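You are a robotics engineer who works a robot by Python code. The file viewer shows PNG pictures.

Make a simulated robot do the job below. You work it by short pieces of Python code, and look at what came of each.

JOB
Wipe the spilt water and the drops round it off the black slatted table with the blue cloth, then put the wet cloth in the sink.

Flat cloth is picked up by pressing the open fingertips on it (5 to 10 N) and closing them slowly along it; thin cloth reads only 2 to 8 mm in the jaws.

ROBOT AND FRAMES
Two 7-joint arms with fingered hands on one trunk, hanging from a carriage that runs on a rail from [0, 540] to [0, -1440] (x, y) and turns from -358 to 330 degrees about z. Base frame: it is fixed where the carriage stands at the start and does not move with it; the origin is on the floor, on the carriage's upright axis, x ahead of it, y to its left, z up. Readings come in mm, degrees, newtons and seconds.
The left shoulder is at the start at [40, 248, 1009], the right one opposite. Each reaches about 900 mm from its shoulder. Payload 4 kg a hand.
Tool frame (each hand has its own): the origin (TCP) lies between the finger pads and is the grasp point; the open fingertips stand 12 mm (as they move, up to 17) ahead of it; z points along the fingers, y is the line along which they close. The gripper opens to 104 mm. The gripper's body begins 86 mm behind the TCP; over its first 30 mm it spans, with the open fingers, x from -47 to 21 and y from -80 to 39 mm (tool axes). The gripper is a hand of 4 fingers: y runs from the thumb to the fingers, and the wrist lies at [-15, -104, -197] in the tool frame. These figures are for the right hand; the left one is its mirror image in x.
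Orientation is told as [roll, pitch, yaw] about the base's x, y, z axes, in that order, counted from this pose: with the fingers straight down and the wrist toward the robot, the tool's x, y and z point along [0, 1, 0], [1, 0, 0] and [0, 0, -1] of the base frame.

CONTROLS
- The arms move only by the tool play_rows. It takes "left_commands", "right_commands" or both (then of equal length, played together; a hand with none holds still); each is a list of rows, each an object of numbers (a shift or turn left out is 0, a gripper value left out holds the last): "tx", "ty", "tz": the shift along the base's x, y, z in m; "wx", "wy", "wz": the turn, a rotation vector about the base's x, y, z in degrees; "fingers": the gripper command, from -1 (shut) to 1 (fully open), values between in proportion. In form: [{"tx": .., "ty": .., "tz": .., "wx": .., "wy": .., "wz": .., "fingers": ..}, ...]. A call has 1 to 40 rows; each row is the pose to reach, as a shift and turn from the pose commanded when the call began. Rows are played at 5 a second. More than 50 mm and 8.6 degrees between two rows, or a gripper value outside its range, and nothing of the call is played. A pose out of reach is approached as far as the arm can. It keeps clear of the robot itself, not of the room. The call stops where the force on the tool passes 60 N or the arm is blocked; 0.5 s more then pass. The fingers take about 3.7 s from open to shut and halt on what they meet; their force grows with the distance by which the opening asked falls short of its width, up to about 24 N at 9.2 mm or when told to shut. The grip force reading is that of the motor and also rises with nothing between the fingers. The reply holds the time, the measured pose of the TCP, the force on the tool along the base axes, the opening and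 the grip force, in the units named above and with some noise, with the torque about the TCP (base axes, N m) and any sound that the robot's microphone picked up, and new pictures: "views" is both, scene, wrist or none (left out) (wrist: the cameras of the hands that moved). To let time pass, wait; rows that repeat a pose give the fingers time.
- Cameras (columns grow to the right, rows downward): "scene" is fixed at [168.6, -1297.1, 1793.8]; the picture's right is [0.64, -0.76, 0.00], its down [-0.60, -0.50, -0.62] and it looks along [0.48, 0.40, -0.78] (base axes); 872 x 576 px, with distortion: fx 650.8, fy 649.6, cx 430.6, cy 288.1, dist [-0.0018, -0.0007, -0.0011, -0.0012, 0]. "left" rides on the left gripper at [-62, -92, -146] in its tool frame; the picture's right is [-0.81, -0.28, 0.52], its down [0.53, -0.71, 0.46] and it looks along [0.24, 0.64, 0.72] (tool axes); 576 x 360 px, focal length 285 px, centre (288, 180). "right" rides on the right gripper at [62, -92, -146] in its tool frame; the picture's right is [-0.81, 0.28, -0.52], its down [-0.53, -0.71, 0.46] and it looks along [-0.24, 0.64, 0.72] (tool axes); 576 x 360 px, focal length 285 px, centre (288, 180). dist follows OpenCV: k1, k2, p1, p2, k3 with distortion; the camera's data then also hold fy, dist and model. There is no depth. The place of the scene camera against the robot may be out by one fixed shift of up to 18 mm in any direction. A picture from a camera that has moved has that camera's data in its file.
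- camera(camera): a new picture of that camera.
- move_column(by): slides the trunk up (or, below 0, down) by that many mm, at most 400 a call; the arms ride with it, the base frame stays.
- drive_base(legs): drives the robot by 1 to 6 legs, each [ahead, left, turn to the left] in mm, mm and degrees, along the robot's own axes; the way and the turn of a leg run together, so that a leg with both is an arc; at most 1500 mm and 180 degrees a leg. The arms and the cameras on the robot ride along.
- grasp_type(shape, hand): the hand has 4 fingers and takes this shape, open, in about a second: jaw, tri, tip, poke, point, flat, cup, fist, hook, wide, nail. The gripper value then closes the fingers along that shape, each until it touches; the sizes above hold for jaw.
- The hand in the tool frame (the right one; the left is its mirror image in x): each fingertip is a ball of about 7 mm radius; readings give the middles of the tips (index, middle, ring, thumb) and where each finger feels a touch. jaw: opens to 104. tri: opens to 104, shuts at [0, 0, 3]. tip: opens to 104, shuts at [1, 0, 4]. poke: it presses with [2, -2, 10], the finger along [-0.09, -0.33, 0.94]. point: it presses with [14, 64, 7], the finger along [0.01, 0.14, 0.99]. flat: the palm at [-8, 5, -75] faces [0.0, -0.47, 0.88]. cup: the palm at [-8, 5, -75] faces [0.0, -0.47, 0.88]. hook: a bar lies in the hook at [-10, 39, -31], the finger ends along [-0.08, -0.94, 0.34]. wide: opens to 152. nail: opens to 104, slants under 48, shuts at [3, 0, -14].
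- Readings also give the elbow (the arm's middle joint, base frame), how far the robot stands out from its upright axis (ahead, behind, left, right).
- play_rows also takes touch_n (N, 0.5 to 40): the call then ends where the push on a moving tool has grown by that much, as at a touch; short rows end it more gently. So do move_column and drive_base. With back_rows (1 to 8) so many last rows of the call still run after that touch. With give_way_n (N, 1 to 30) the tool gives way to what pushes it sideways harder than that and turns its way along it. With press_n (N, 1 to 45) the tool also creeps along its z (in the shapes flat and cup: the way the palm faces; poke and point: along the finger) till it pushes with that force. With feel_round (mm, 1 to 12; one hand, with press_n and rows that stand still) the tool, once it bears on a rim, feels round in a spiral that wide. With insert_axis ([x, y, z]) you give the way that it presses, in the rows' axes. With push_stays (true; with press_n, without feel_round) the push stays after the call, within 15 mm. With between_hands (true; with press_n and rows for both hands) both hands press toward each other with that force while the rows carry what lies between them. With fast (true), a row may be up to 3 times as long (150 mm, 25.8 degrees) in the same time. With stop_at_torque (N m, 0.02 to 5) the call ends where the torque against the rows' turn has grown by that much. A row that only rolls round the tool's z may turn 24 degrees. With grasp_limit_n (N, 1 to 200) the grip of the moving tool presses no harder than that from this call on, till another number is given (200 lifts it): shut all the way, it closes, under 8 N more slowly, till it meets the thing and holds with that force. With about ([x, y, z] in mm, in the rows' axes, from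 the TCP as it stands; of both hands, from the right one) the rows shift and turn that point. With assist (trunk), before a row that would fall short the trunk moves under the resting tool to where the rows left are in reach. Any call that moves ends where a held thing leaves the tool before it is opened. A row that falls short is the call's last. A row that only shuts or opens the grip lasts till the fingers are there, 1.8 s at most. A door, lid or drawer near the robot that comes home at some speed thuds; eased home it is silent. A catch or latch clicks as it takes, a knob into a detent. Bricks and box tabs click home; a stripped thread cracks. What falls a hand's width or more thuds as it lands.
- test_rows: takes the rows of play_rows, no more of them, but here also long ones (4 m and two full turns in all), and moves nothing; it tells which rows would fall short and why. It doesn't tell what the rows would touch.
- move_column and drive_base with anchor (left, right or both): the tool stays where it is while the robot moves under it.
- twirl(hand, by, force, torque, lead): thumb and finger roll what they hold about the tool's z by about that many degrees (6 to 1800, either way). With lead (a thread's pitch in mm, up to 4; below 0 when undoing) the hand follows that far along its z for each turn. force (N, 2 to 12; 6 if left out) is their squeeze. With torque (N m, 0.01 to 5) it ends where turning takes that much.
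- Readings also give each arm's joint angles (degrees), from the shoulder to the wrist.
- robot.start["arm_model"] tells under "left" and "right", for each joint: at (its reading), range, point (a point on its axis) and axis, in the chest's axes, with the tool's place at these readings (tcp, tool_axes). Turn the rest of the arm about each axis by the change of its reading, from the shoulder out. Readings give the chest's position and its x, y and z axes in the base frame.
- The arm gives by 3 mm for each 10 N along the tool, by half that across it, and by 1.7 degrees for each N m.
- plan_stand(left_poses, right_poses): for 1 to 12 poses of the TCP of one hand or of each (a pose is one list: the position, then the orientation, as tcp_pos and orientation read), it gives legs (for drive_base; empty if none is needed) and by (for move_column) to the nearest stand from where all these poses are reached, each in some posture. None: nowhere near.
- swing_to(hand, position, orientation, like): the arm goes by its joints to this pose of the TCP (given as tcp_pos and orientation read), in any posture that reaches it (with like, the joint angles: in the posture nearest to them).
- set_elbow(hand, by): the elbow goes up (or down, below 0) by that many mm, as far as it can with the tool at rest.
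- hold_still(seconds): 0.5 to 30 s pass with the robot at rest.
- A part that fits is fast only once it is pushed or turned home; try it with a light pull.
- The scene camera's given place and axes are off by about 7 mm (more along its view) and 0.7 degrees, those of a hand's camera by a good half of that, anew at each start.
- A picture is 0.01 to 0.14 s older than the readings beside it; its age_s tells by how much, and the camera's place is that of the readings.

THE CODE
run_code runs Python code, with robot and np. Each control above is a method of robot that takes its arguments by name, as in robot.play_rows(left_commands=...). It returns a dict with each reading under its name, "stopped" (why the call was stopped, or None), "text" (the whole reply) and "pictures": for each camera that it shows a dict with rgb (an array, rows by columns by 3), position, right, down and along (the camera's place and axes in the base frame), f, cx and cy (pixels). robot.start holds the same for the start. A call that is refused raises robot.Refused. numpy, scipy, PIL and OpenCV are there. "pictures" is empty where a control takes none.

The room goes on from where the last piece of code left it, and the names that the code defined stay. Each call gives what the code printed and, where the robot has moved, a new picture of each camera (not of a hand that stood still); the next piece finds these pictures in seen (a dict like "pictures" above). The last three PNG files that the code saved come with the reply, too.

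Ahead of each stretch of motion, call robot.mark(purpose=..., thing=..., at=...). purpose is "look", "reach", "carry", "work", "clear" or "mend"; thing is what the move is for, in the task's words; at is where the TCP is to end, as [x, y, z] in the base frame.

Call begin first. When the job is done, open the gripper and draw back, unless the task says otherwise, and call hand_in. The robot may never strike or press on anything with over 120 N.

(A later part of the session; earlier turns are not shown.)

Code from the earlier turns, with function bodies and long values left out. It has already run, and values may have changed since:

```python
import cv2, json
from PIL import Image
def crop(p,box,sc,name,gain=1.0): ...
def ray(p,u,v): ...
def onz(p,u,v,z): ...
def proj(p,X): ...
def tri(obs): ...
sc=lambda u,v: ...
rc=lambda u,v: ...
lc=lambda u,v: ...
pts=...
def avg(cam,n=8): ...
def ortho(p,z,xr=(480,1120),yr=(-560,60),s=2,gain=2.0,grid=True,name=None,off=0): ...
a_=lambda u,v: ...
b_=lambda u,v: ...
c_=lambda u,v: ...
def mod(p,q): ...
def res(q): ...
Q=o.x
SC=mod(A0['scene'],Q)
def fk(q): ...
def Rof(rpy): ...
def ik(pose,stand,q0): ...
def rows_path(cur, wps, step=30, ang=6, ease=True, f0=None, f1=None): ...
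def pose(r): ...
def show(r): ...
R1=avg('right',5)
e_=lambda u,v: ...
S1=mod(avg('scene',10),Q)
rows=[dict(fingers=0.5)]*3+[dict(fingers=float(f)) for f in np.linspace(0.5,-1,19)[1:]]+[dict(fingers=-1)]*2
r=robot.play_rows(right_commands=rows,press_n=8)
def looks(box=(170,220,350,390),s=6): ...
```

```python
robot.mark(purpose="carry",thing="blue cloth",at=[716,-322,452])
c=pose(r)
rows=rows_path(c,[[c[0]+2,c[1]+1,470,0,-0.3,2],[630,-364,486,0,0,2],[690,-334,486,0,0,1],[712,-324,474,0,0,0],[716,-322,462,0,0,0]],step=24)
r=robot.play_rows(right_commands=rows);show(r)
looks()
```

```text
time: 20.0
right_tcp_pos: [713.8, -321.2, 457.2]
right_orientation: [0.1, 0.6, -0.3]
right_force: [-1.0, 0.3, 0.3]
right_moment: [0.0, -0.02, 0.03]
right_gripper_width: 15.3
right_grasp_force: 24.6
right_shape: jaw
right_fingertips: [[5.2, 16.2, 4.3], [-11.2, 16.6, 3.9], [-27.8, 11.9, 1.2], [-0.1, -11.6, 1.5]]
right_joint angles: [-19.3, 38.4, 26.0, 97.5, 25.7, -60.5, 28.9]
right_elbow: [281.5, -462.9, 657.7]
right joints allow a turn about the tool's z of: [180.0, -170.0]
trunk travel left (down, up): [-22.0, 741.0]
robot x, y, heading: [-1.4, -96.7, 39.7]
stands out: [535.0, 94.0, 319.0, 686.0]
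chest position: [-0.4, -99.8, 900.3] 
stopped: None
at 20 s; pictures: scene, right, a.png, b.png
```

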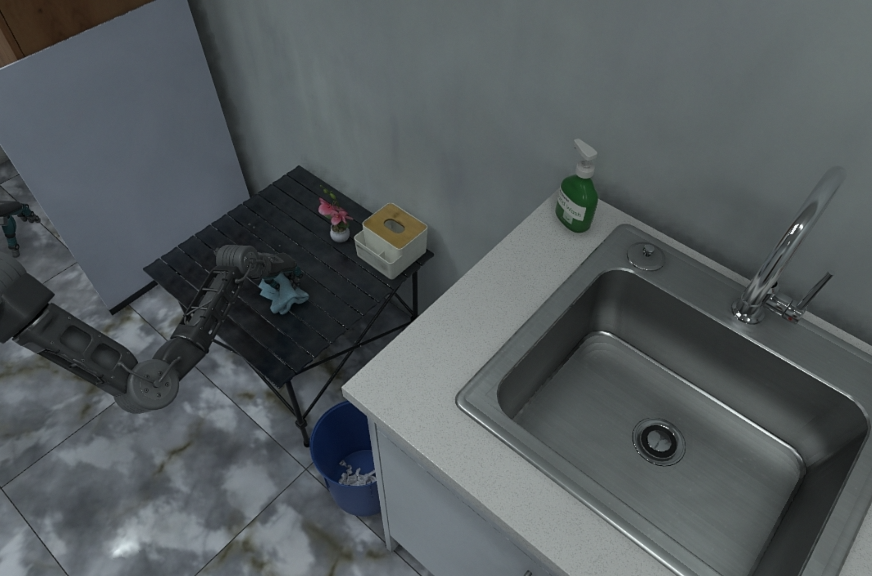

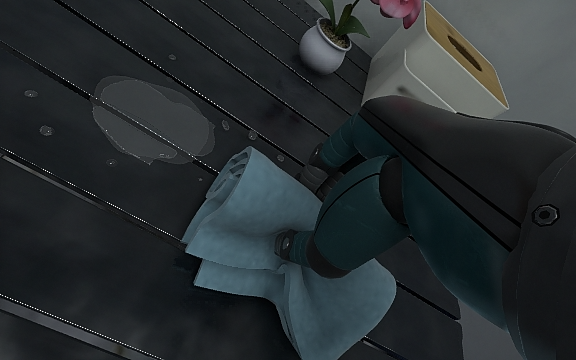

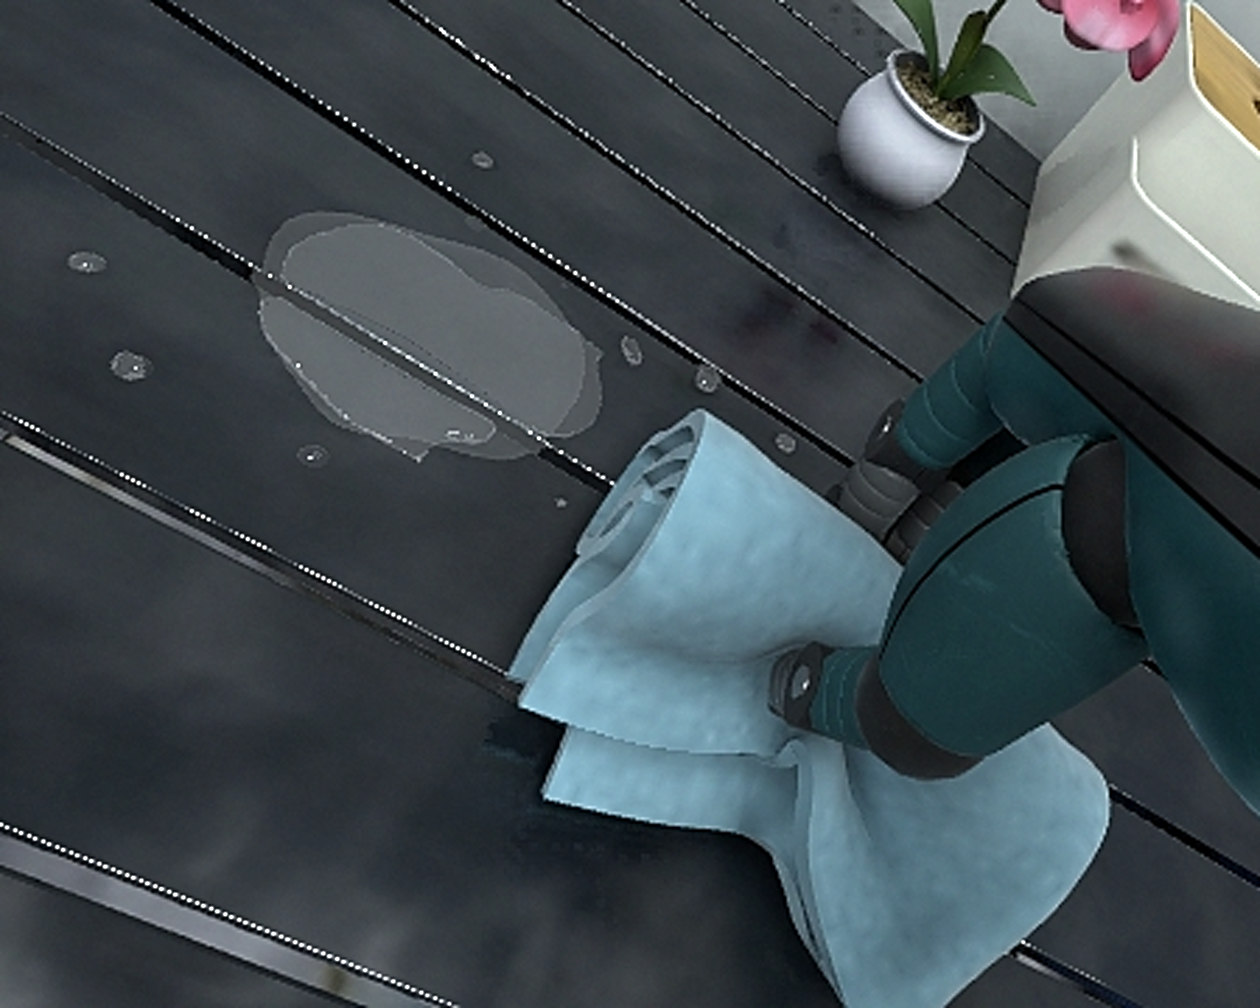

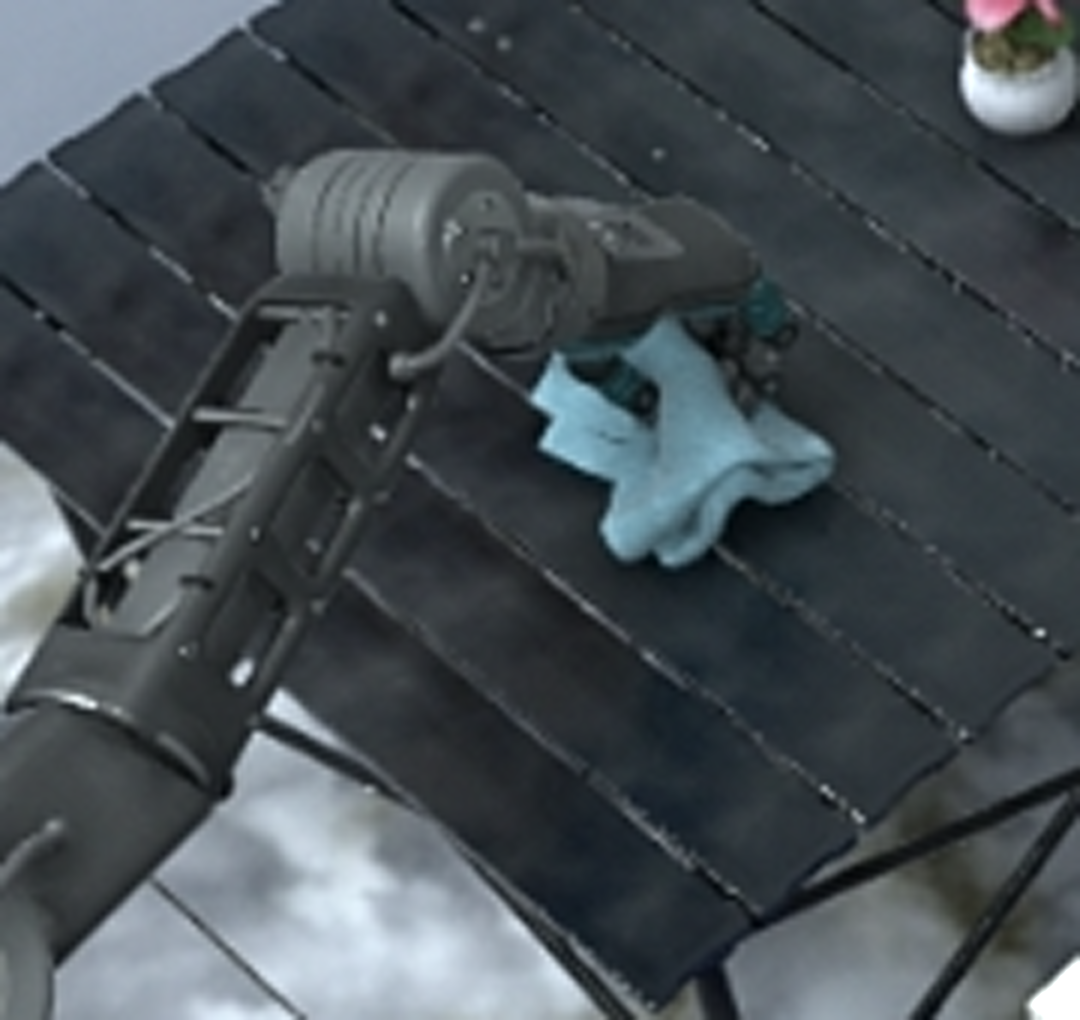

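```python
robot.mark(purpose="work",thing="spilt water and drops",at=[716,-120,450])
rows=[dict(tz=-0.003),dict(tz=-0.004),dict(tz=-0.004,ty=0.003),dict(tz=-0.004,ty=0.009)]
rows+=[dict(tz=-0.004,tx=0.002*min(1,i/4),ty=0.009+0.012*i) for i in range(1,16)]+[dict(tz=-0.004,tx=0.003,ty=0.198),dict(tz=-0.004,tx=0.006,ty=0.203)]
r=robot.play_rows(right_commands=rows,press_n=6);show(r)
looks((170,190,350,340),7)
```

```text
time: 24.7
right_tcp_pos: [720.5, -119.1, 451.0]
right_orientation: [0.1, 0.4, -0.3]
right_force: [-0.5, -2.9, 6.3]
right_moment: [-0.04, -0.03, 0.0]
right_gripper_width: 15.3
right_grasp_force: 23.6
right_shape: jaw
right_fingertips: [[5.2, 16.2, 4.3], [-10.9, 15.7, 3.4], [-27.8, 11.9, 1.2], [-0.6, -10.5, 2.7]]
right_joint angles: [6.4, 27.9, 1.9, 92.1, 4.3, -70.9, 41.5]
right_elbow: [336.1, -344.6, 618.6]
right joints allow a turn about the tool's z of: [120.0, -140.0]
trunk travel left (down, up): [-22.0, 741.0]
robot x, y, heading: [-1.4, -96.7, 39.7]
stands out: [586.0, 94.0, 318.0, 535.0]
chest position: [1.4, -100.5, 899.8] 
stopped: None
at 25 s; pictures: scene, right, a.png, b.png
```

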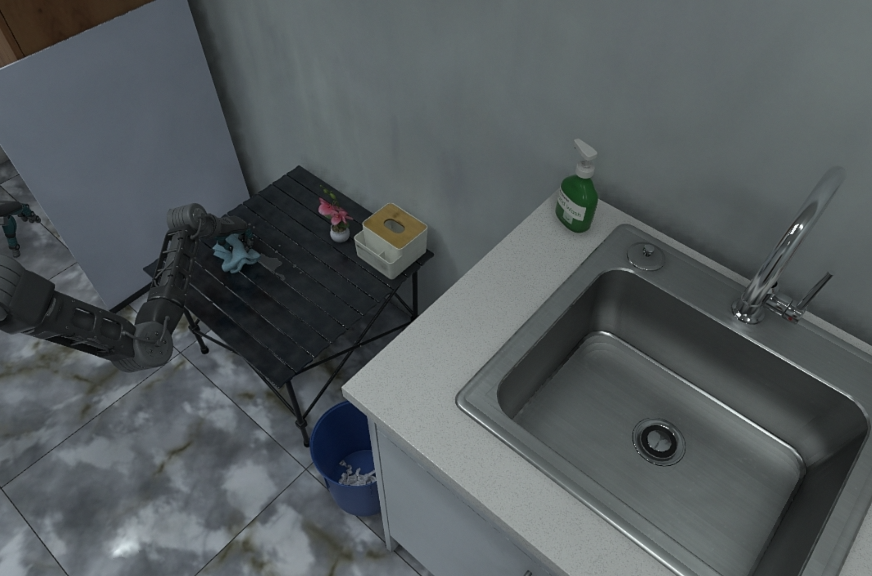

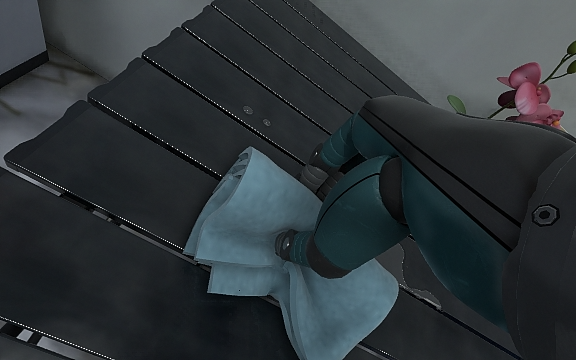

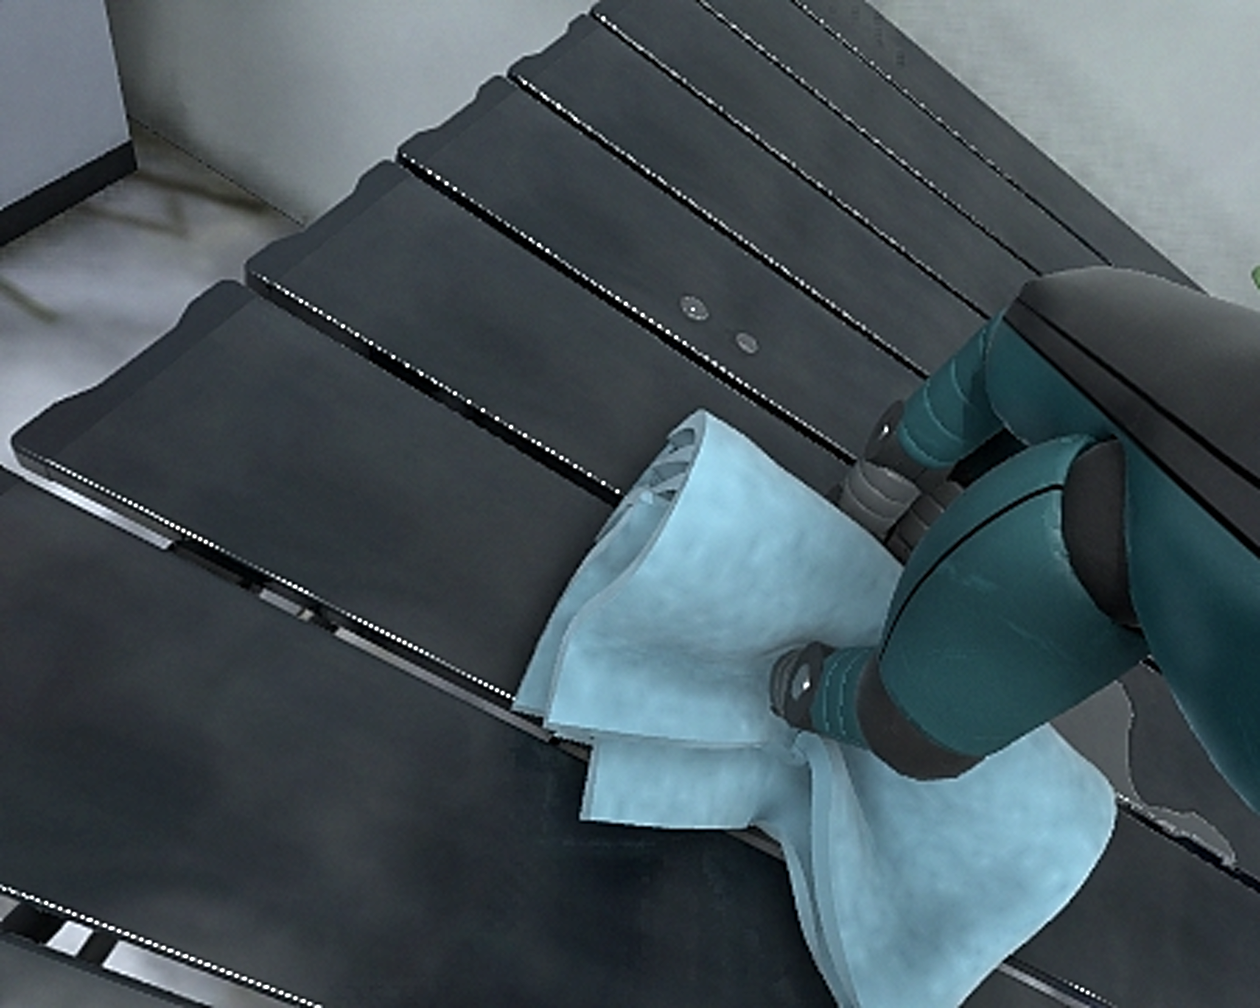

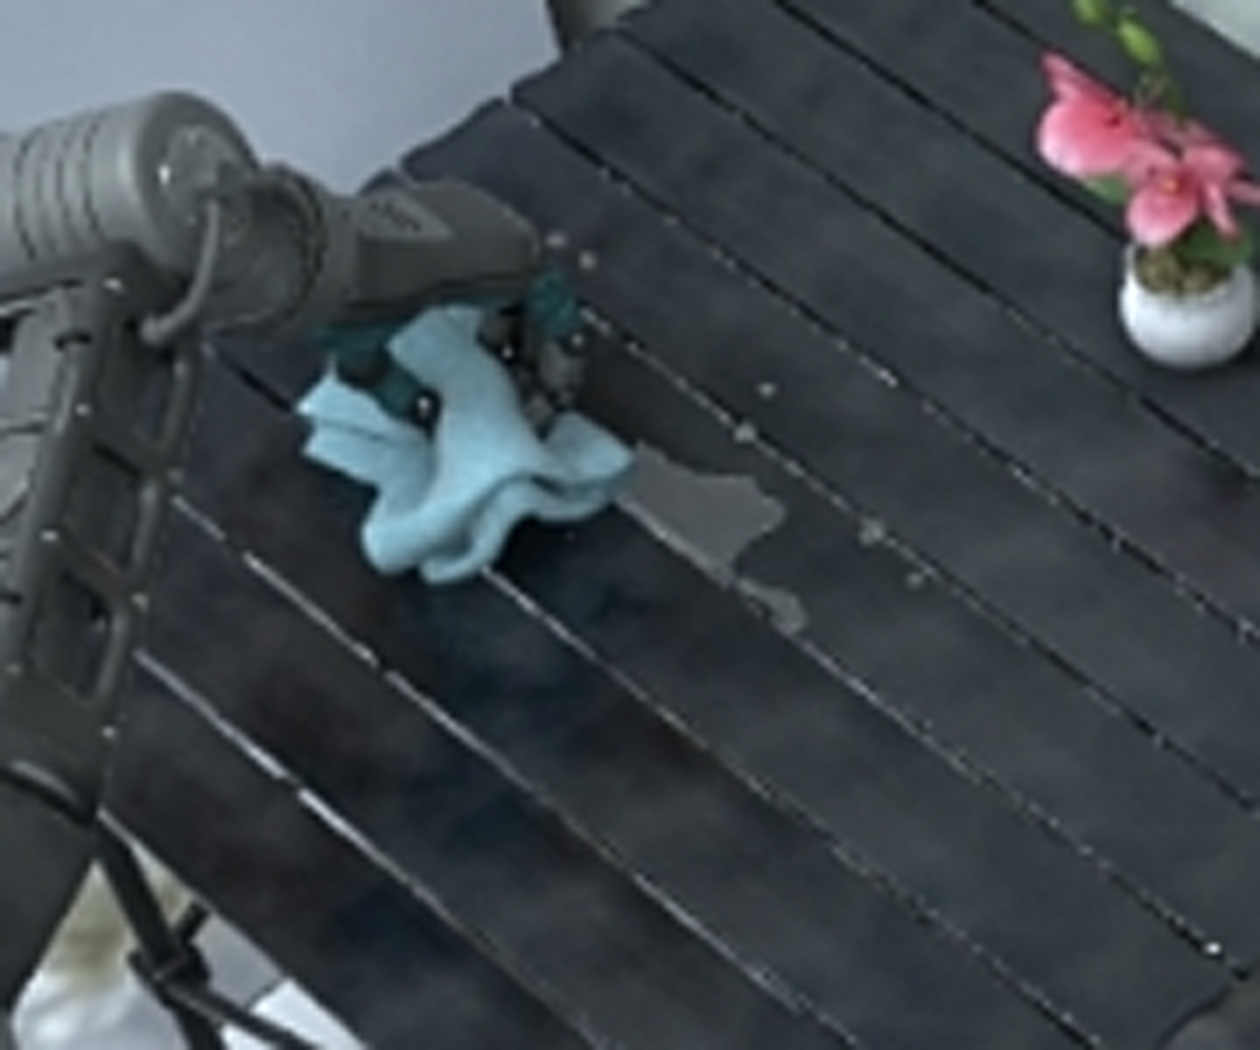

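```python
robot.mark(purpose="work",thing="spilt water and drops",at=[765,-328,451])
c=pose(r);o_=c[2:]
rows=rows_path(c,[[735,-113]+o_,[749,-116]+o_,[755,-130]+o_,[755,-295]+o_,[758,-316]+o_,[766,-328]+o_],step=11)
print(len(rows))
r=robot.play_rows(right_commands=rows,press_n=6);show(r)
looks((190,190,370,340),7)
ortho(avg('right',3),437,xr=(640,900),yr=(-420,-60),s=3.5,gain=2.5,name='c.png');
```

```text
25
time: 30.4
right_tcp_pos: [766.1, -325.0, 449.9]
right_orientation: [0.2, 0.5, -0.2]
right_force: [-1.3, 2.4, 5.7]
right_moment: [0.03, -0.01, 0.06]
right_gripper_width: 15.3
right_grasp_force: 23.9
right_shape: jaw
right_fingertips: [[5.2, 16.2, 4.3], [-10.9, 15.7, 3.4], [-27.5, 11.5, 0.5], [-0.6, -10.5, 2.7]]
right_joint angles: [-8.6, 40.3, 22.3, 84.8, 27.0, -57.8, 23.2]
right_elbow: [324.4, -437.8, 659.4]
right joints allow a turn about the tool's z of: [120.0, -90.0]
trunk travel left (down, up): [-22.0, 741.0]
robot x, y, heading: [-1.4, -96.7, 39.7]
stands out: [536.0, 94.0, 319.0, 722.0]
chest position: [-0.2, -99.5, 900.9] 
stopped: None
at 30 s; pictures: scene, right, a.png, b.png, c.png
```

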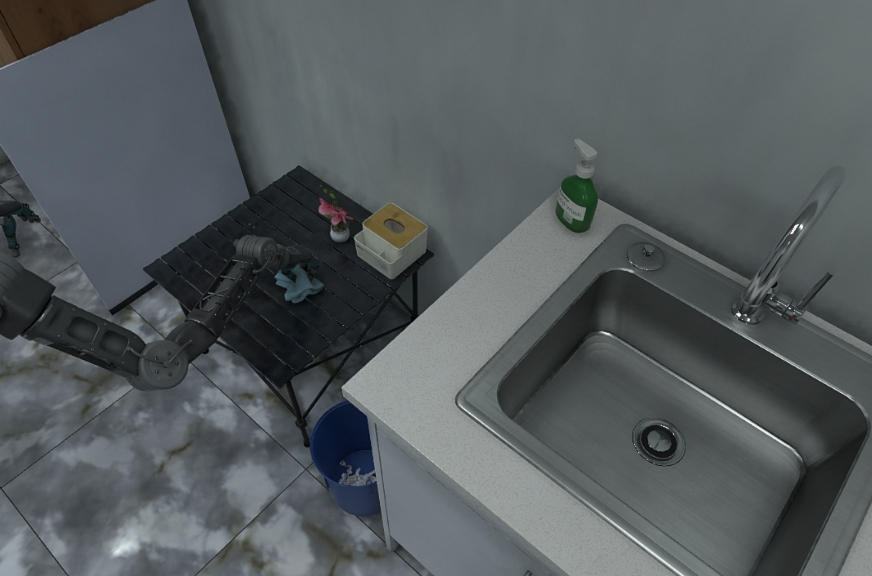

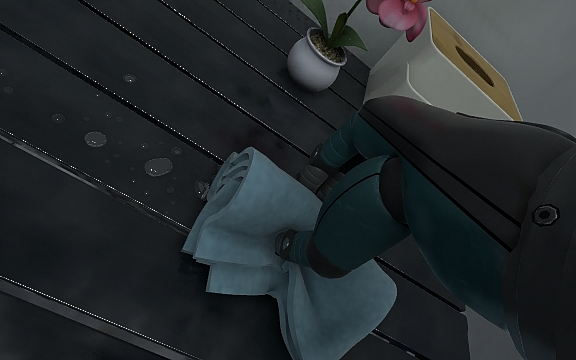

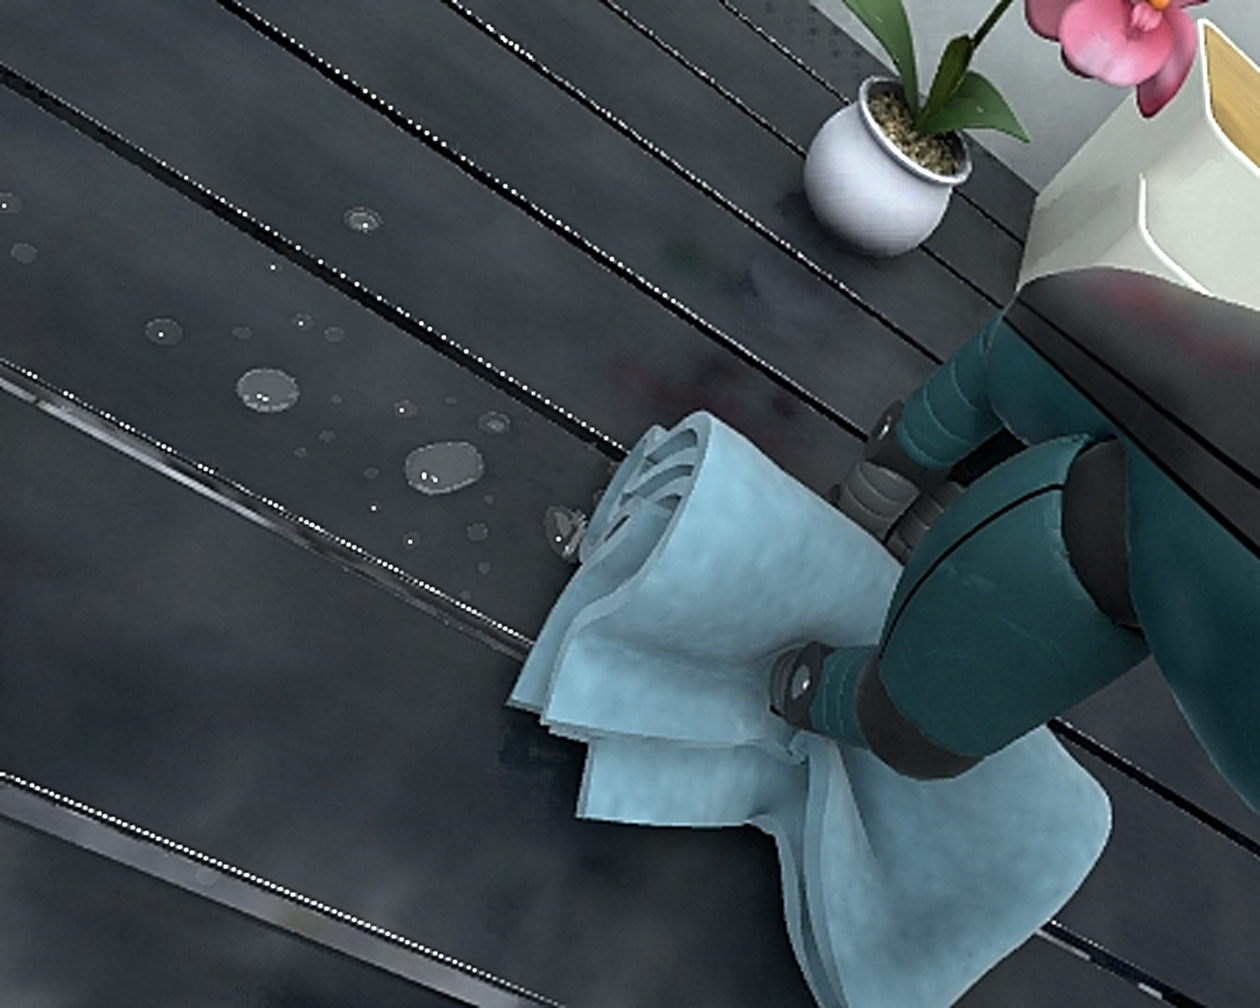

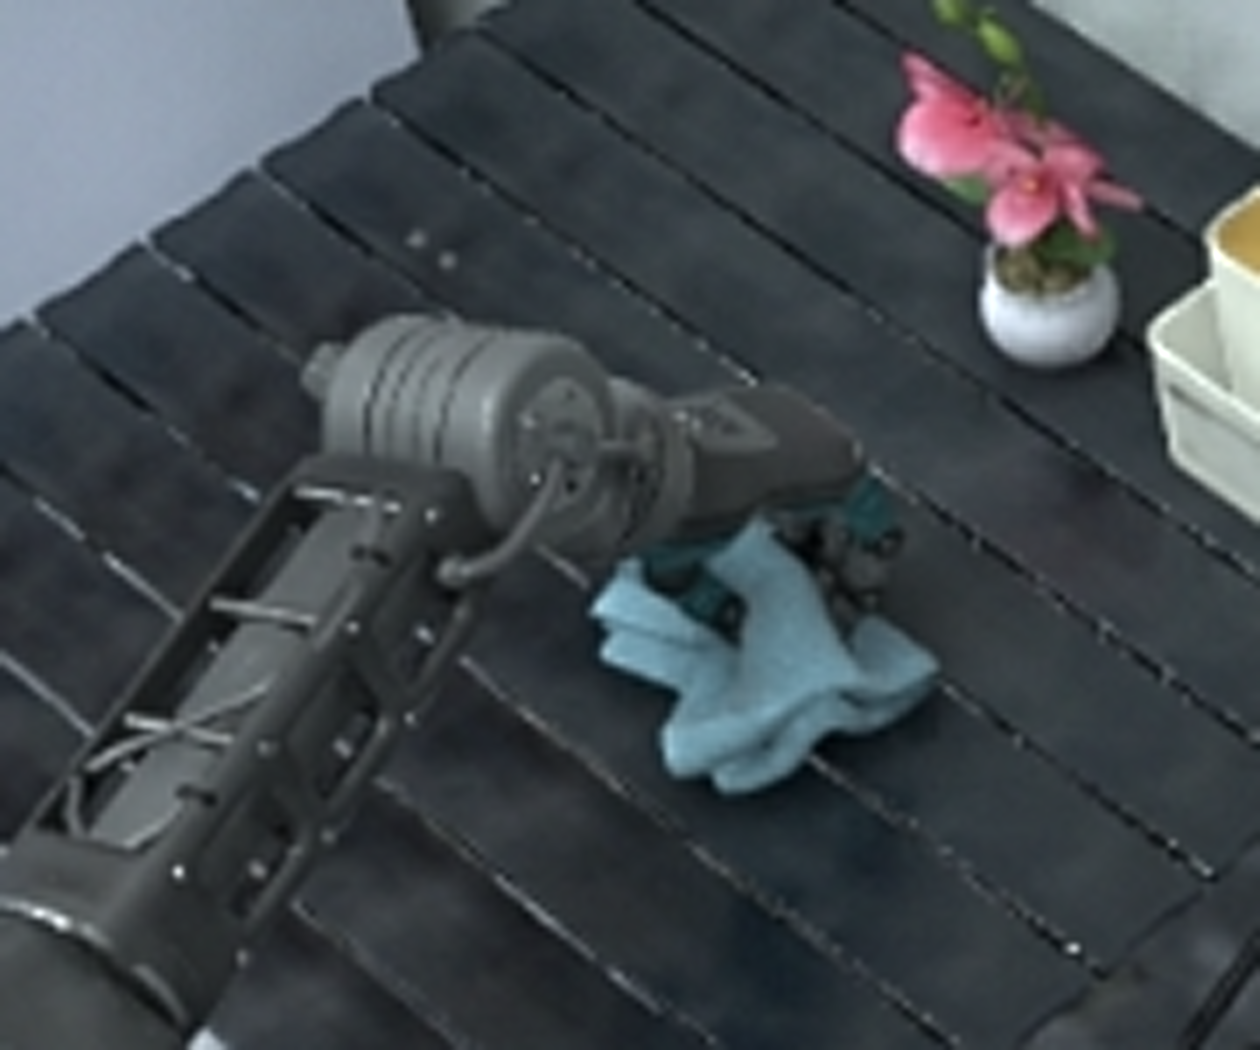

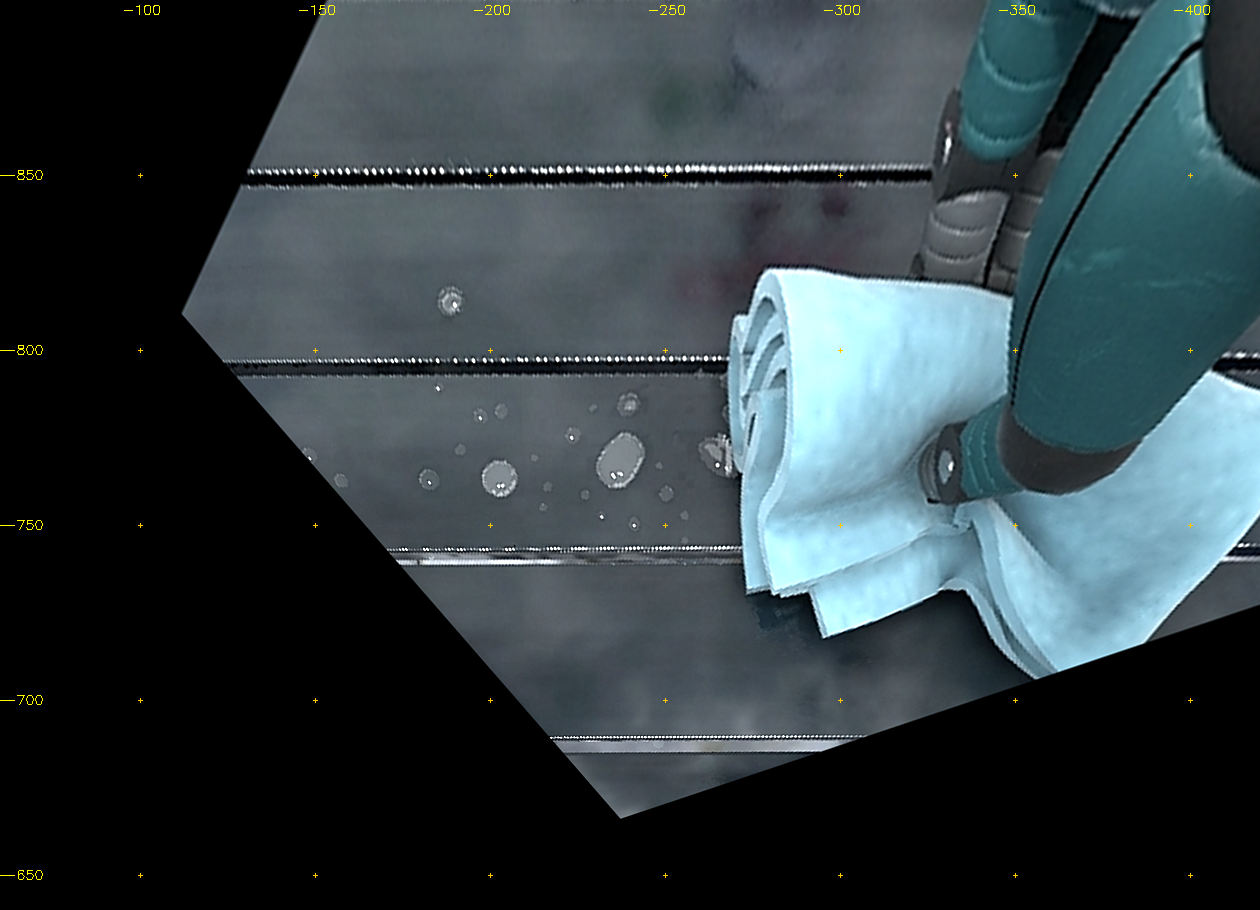

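```python
robot.mark(purpose="work",thing="spilt water and drops",at=[806,-36,451])
c=pose(r);o_=c[2:]
rows=rows_path(c,[[778,-333]+o_,[788,-329]+o_,[792,-315]+o_,[792,-110]+o_,[797,-55]+o_,[806,-36]+o_],step=8.7)
print(len(rows))
r=robot.play_rows(right_commands=rows,press_n=6);show(r)
looks((190,190,370,340),7)
S2=mod(avg('scene',8),Q)
ortho(S2,437,xr=(620,920),yr=(-460,40),s=2.6,gain=4,off=10,name='c.png');
```

```text
39
time: 38.6
right_tcp_pos: [805.9, -39.7, 450.3]
right_orientation: [0.0, 0.3, -0.2]
right_force: [-0.5, -2.7, 4.9]
right_moment: [-0.04, 0.0, 0.05]
right_gripper_width: 15.2
right_grasp_force: 24.2
right_shape: jaw
right_fingertips: [[5.2, 16.2, 4.3], [-10.9, 15.7, 3.4], [-28.4, 11.6, 0.8], [-0.6, -10.5, 2.7]]
right_joint angles: [30.7, 22.0, -5.4, 62.7, -0.5, -63.6, 39.1]
right_elbow: [405.1, -241.0, 655.1]
right joints allow a turn about the tool's z of: [50.0, -80.0]
trunk travel left (down, up): [-22.0, 741.0]
robot x, y, heading: [-1.4, -96.7, 39.7]
stands out: [702.0, 94.0, 318.0, 528.0]
chest position: [0.1, -100.3, 899.4] 
stopped: None
at 39 s; pictures: scene, right, a.png, b.png, c.png
```

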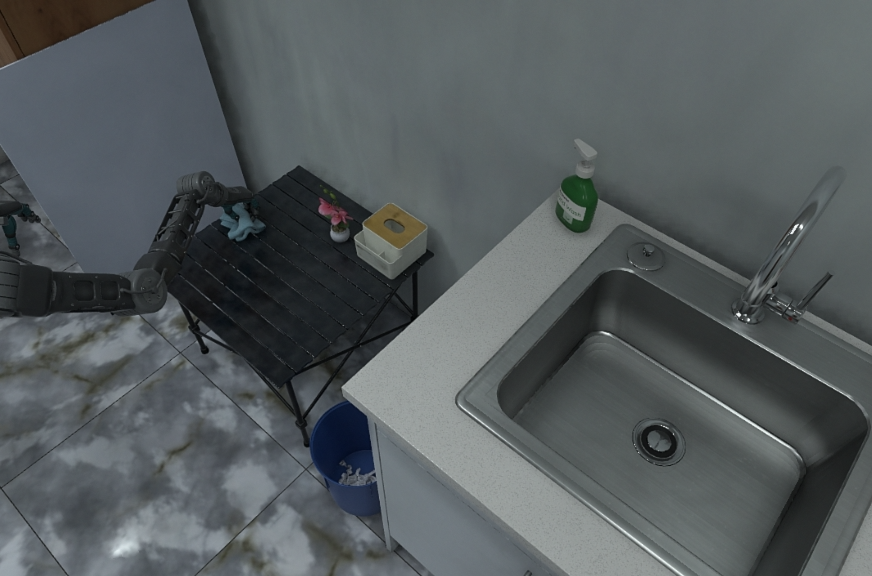

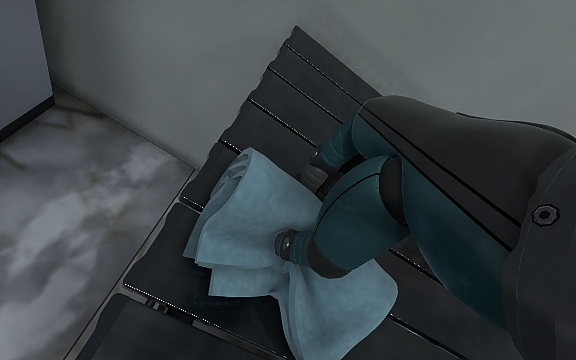

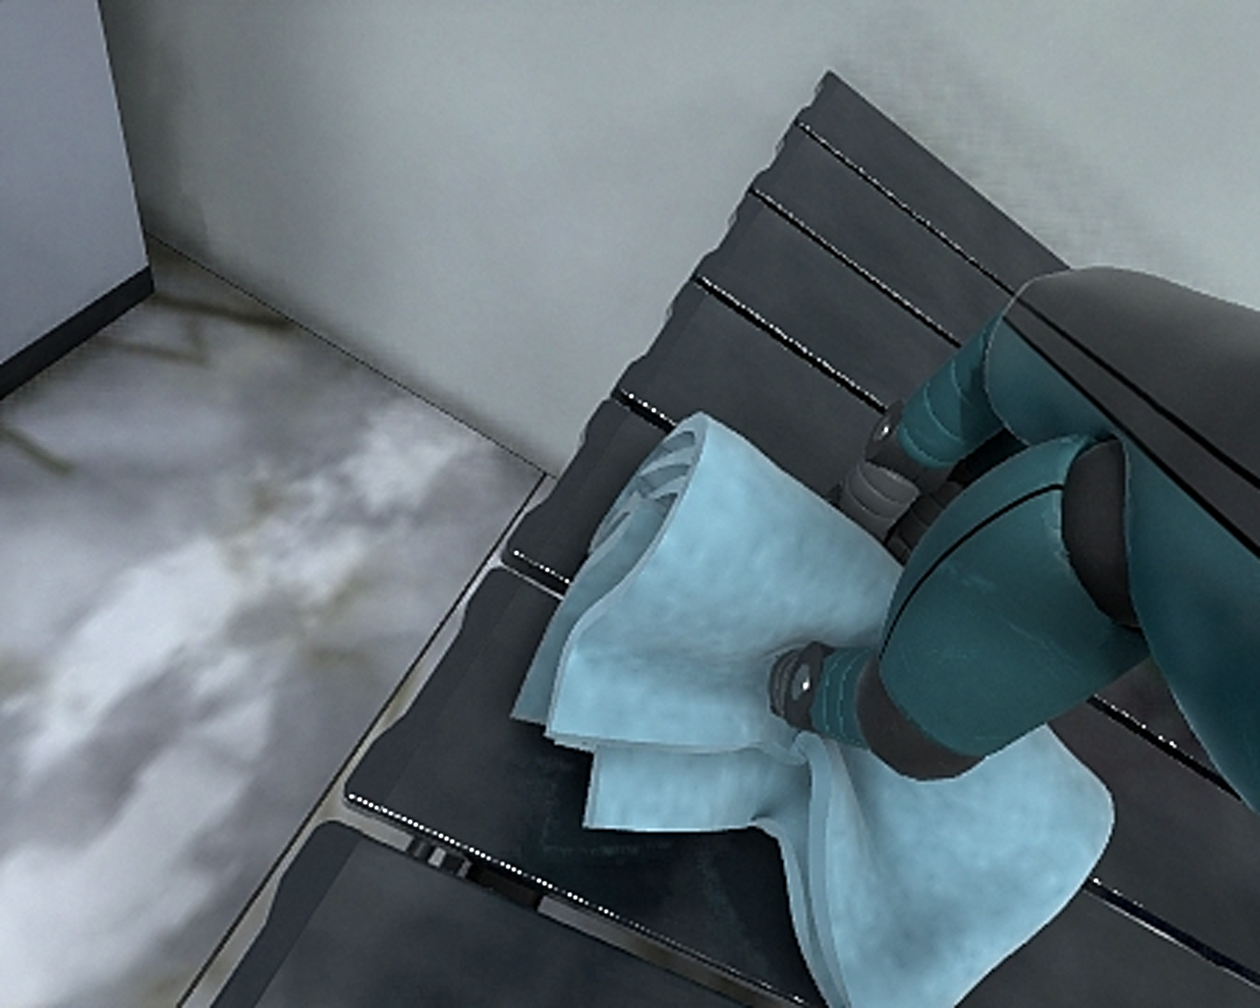

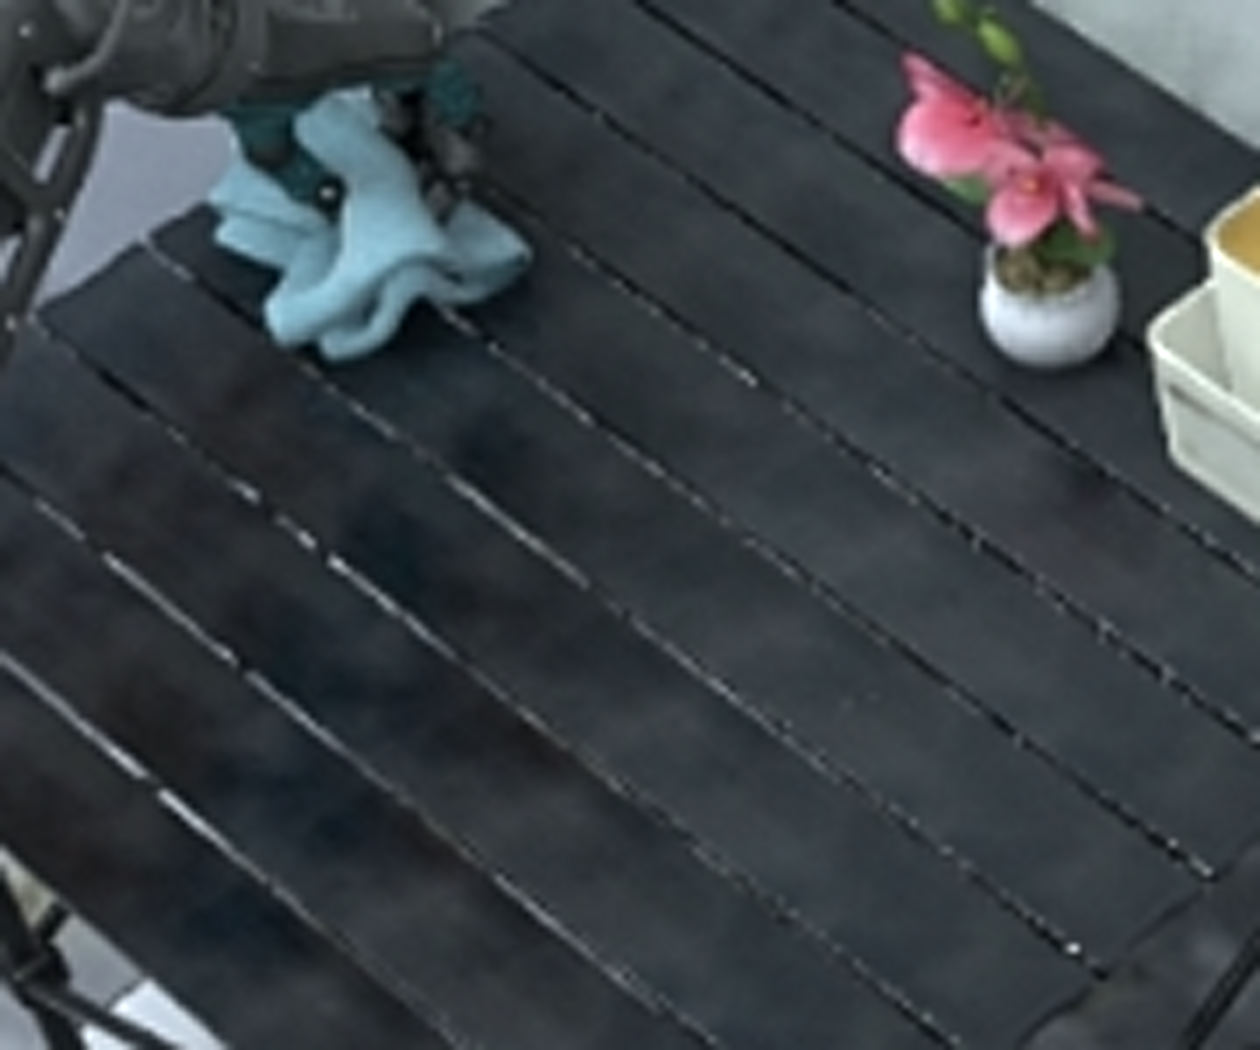

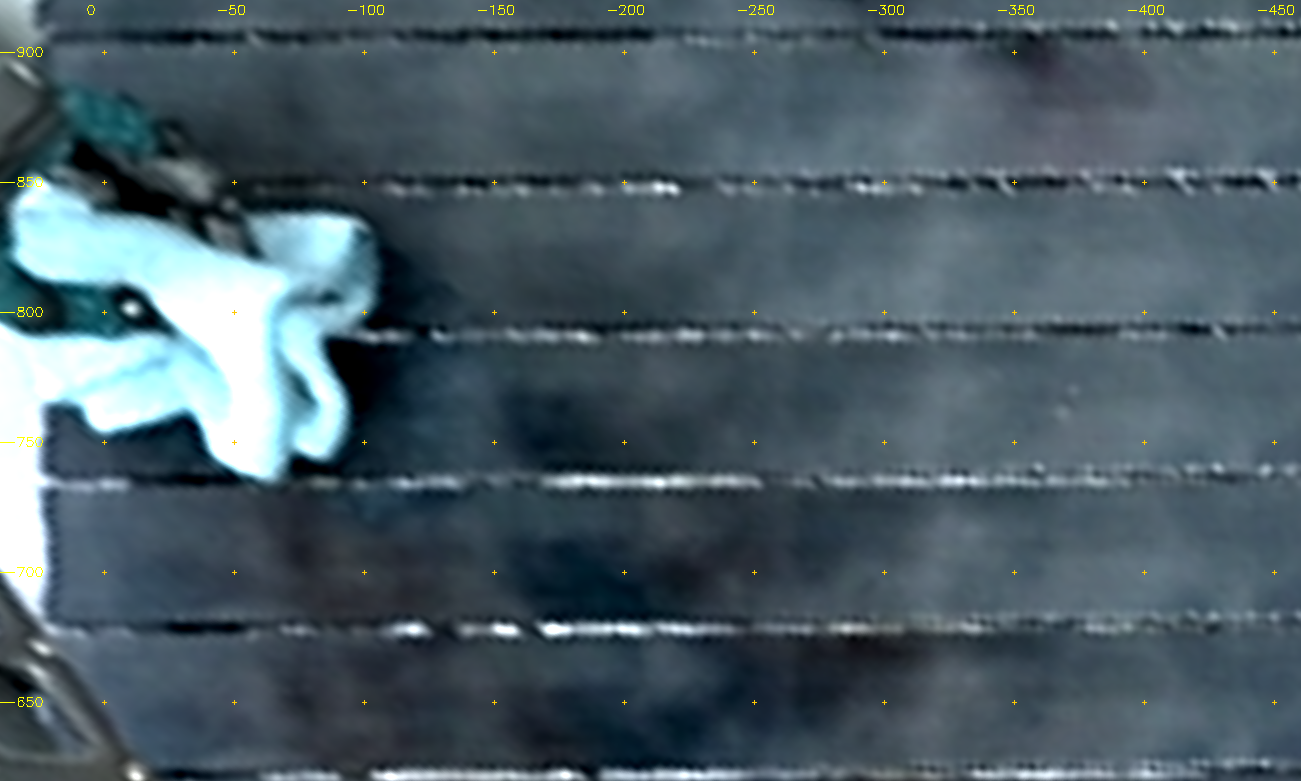

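```python
S2=mod(avg('scene',24),Q)
def hp(p,sig=2.5,g=14):
    im=p['rgb'].astype(np.float32).mean(2);h=im-cv2.medianBlur(im,5)
    q=dict(p);q['rgb']=np.repeat((100+g*h)[...,None],3,2);return q
a=ortho(hp(S2),437,xr=(660,880),yr=(-500,40),s=2.4,gain=1)
b=ortho(hp(S1),437,xr=(660,880),yr=(-500,40),s=2.4,gain=1)
Image.fromarray(np.vstack([a,b])).save('a.png')
crop(avg('right',4),(150,180,576,360),3,'b.png',2.5)
```

```text
at 39 s; pictures: a.png, b.png
```

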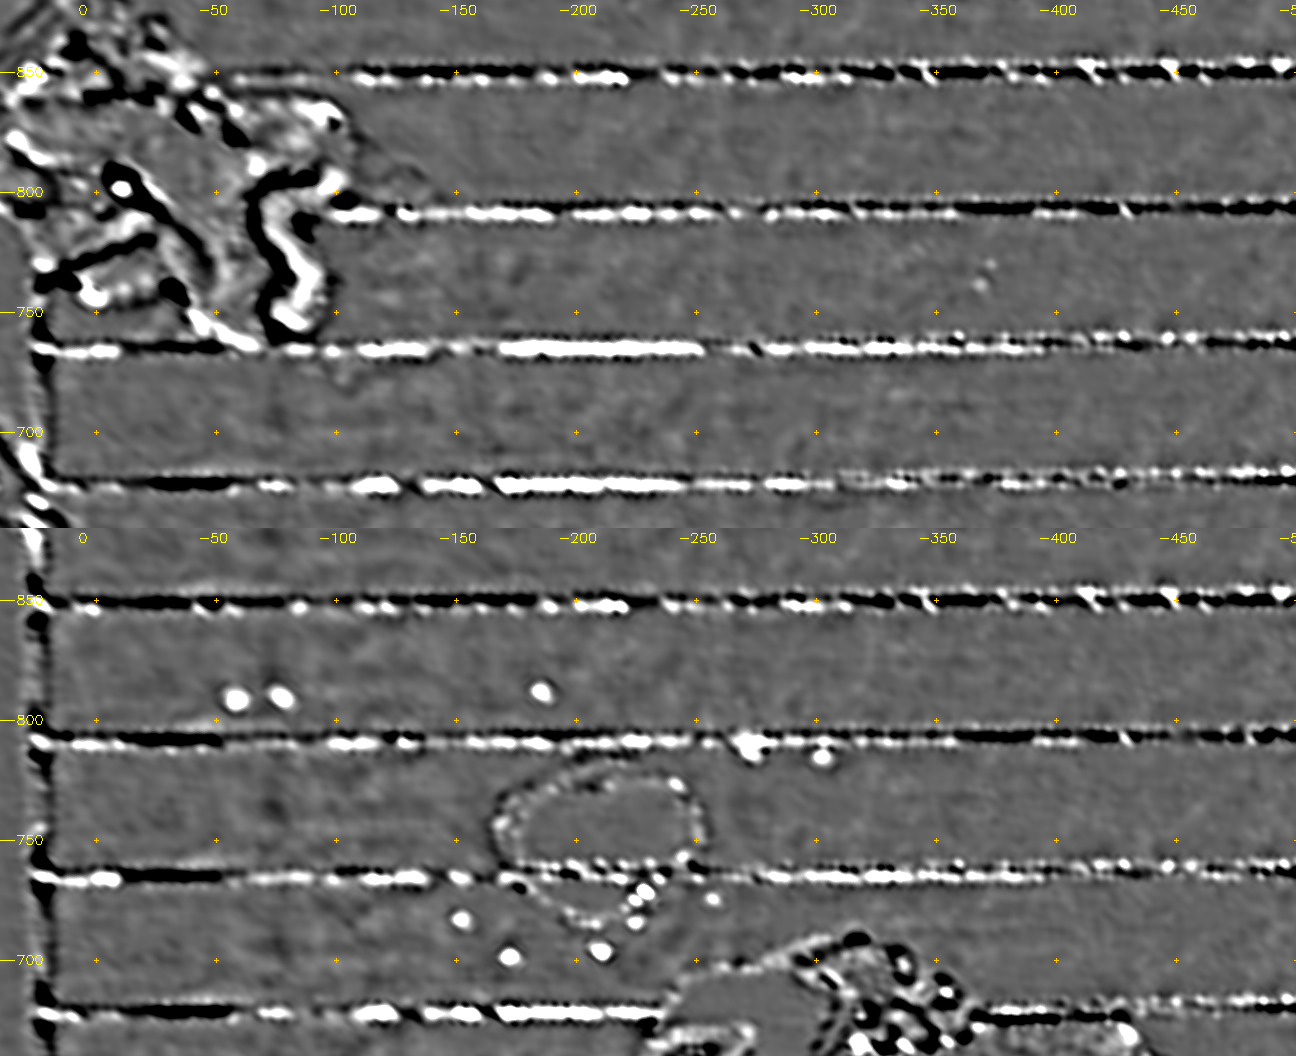

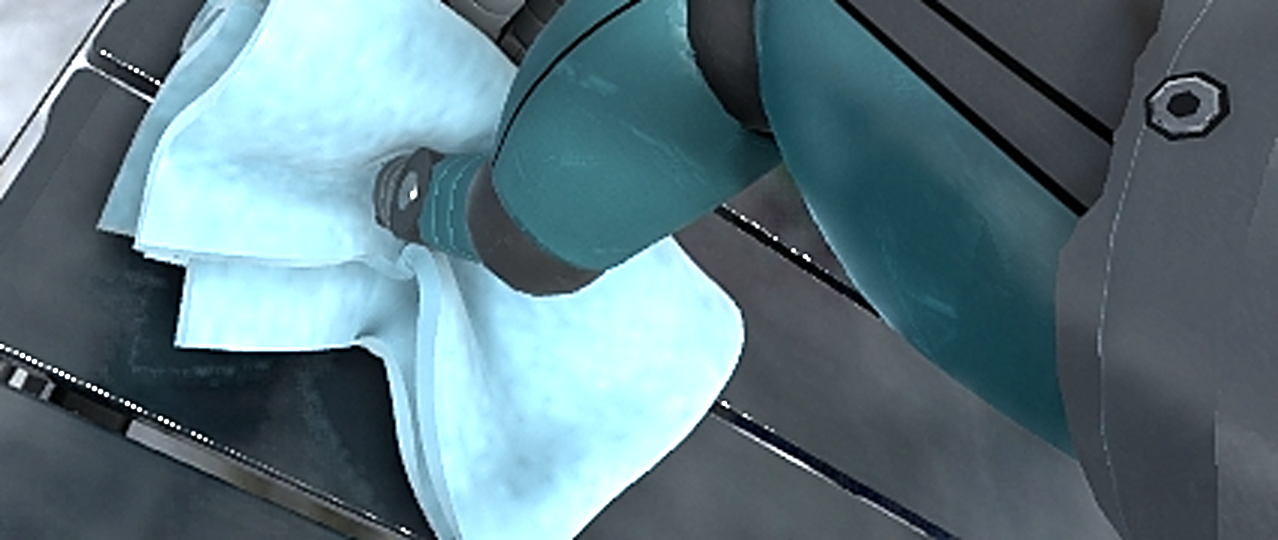

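```python
robot.mark(purpose="work",thing="spilt water and drops",at=[780,-420,451])
c=pose(r);o_=c[2:]
rows=rows_path(c,[[812,-50]+o_,[811,-85]+o_,[798,-135]+o_,[786,-175]+o_],step=10)
print(len(rows))
r=robot.play_rows(right_commands=rows,press_n=6);show(r)
p=avg('right',4);crop(p,(0,0,450,360),2.8,'a.png',2.2)
ortho(p,437,xr=(660,900),yr=(-300,40),s=3.5,gain=2.5,name='c.png');
```

```text
17
time: 42.4
right_tcp_pos: [786.8, -170.3, 450.0]
right_orientation: [0.1, 0.1, -0.1]
right_force: [0.0, 1.8, 5.8]
right_moment: [0.03, -0.03, 0.08]
right_gripper_width: 15.2
right_grasp_force: 24.3
right_shape: jaw
right_fingertips: [[5.2, 16.2, 4.3], [-10.9, 15.7, 3.4], [-28.4, 11.6, 0.8], [1.3, -10.9, 1.8]]
right_joint angles: [11.7, 31.8, 6.0, 79.6, 10.7, -63.8, 32.8]
right_elbow: [367.4, -344.1, 637.5]
right joints allow a turn about the tool's z of: [90.0, -100.0]
trunk travel left (down, up): [-22.0, 741.0]
robot x, y, heading: [-1.4, -96.7, 39.7]
stands out: [604.0, 94.0, 318.0, 617.0]
chest position: [1.0, -100.1, 900.5] 
stopped: None
at 42 s; pictures: scene, right, a.png, c.png
```

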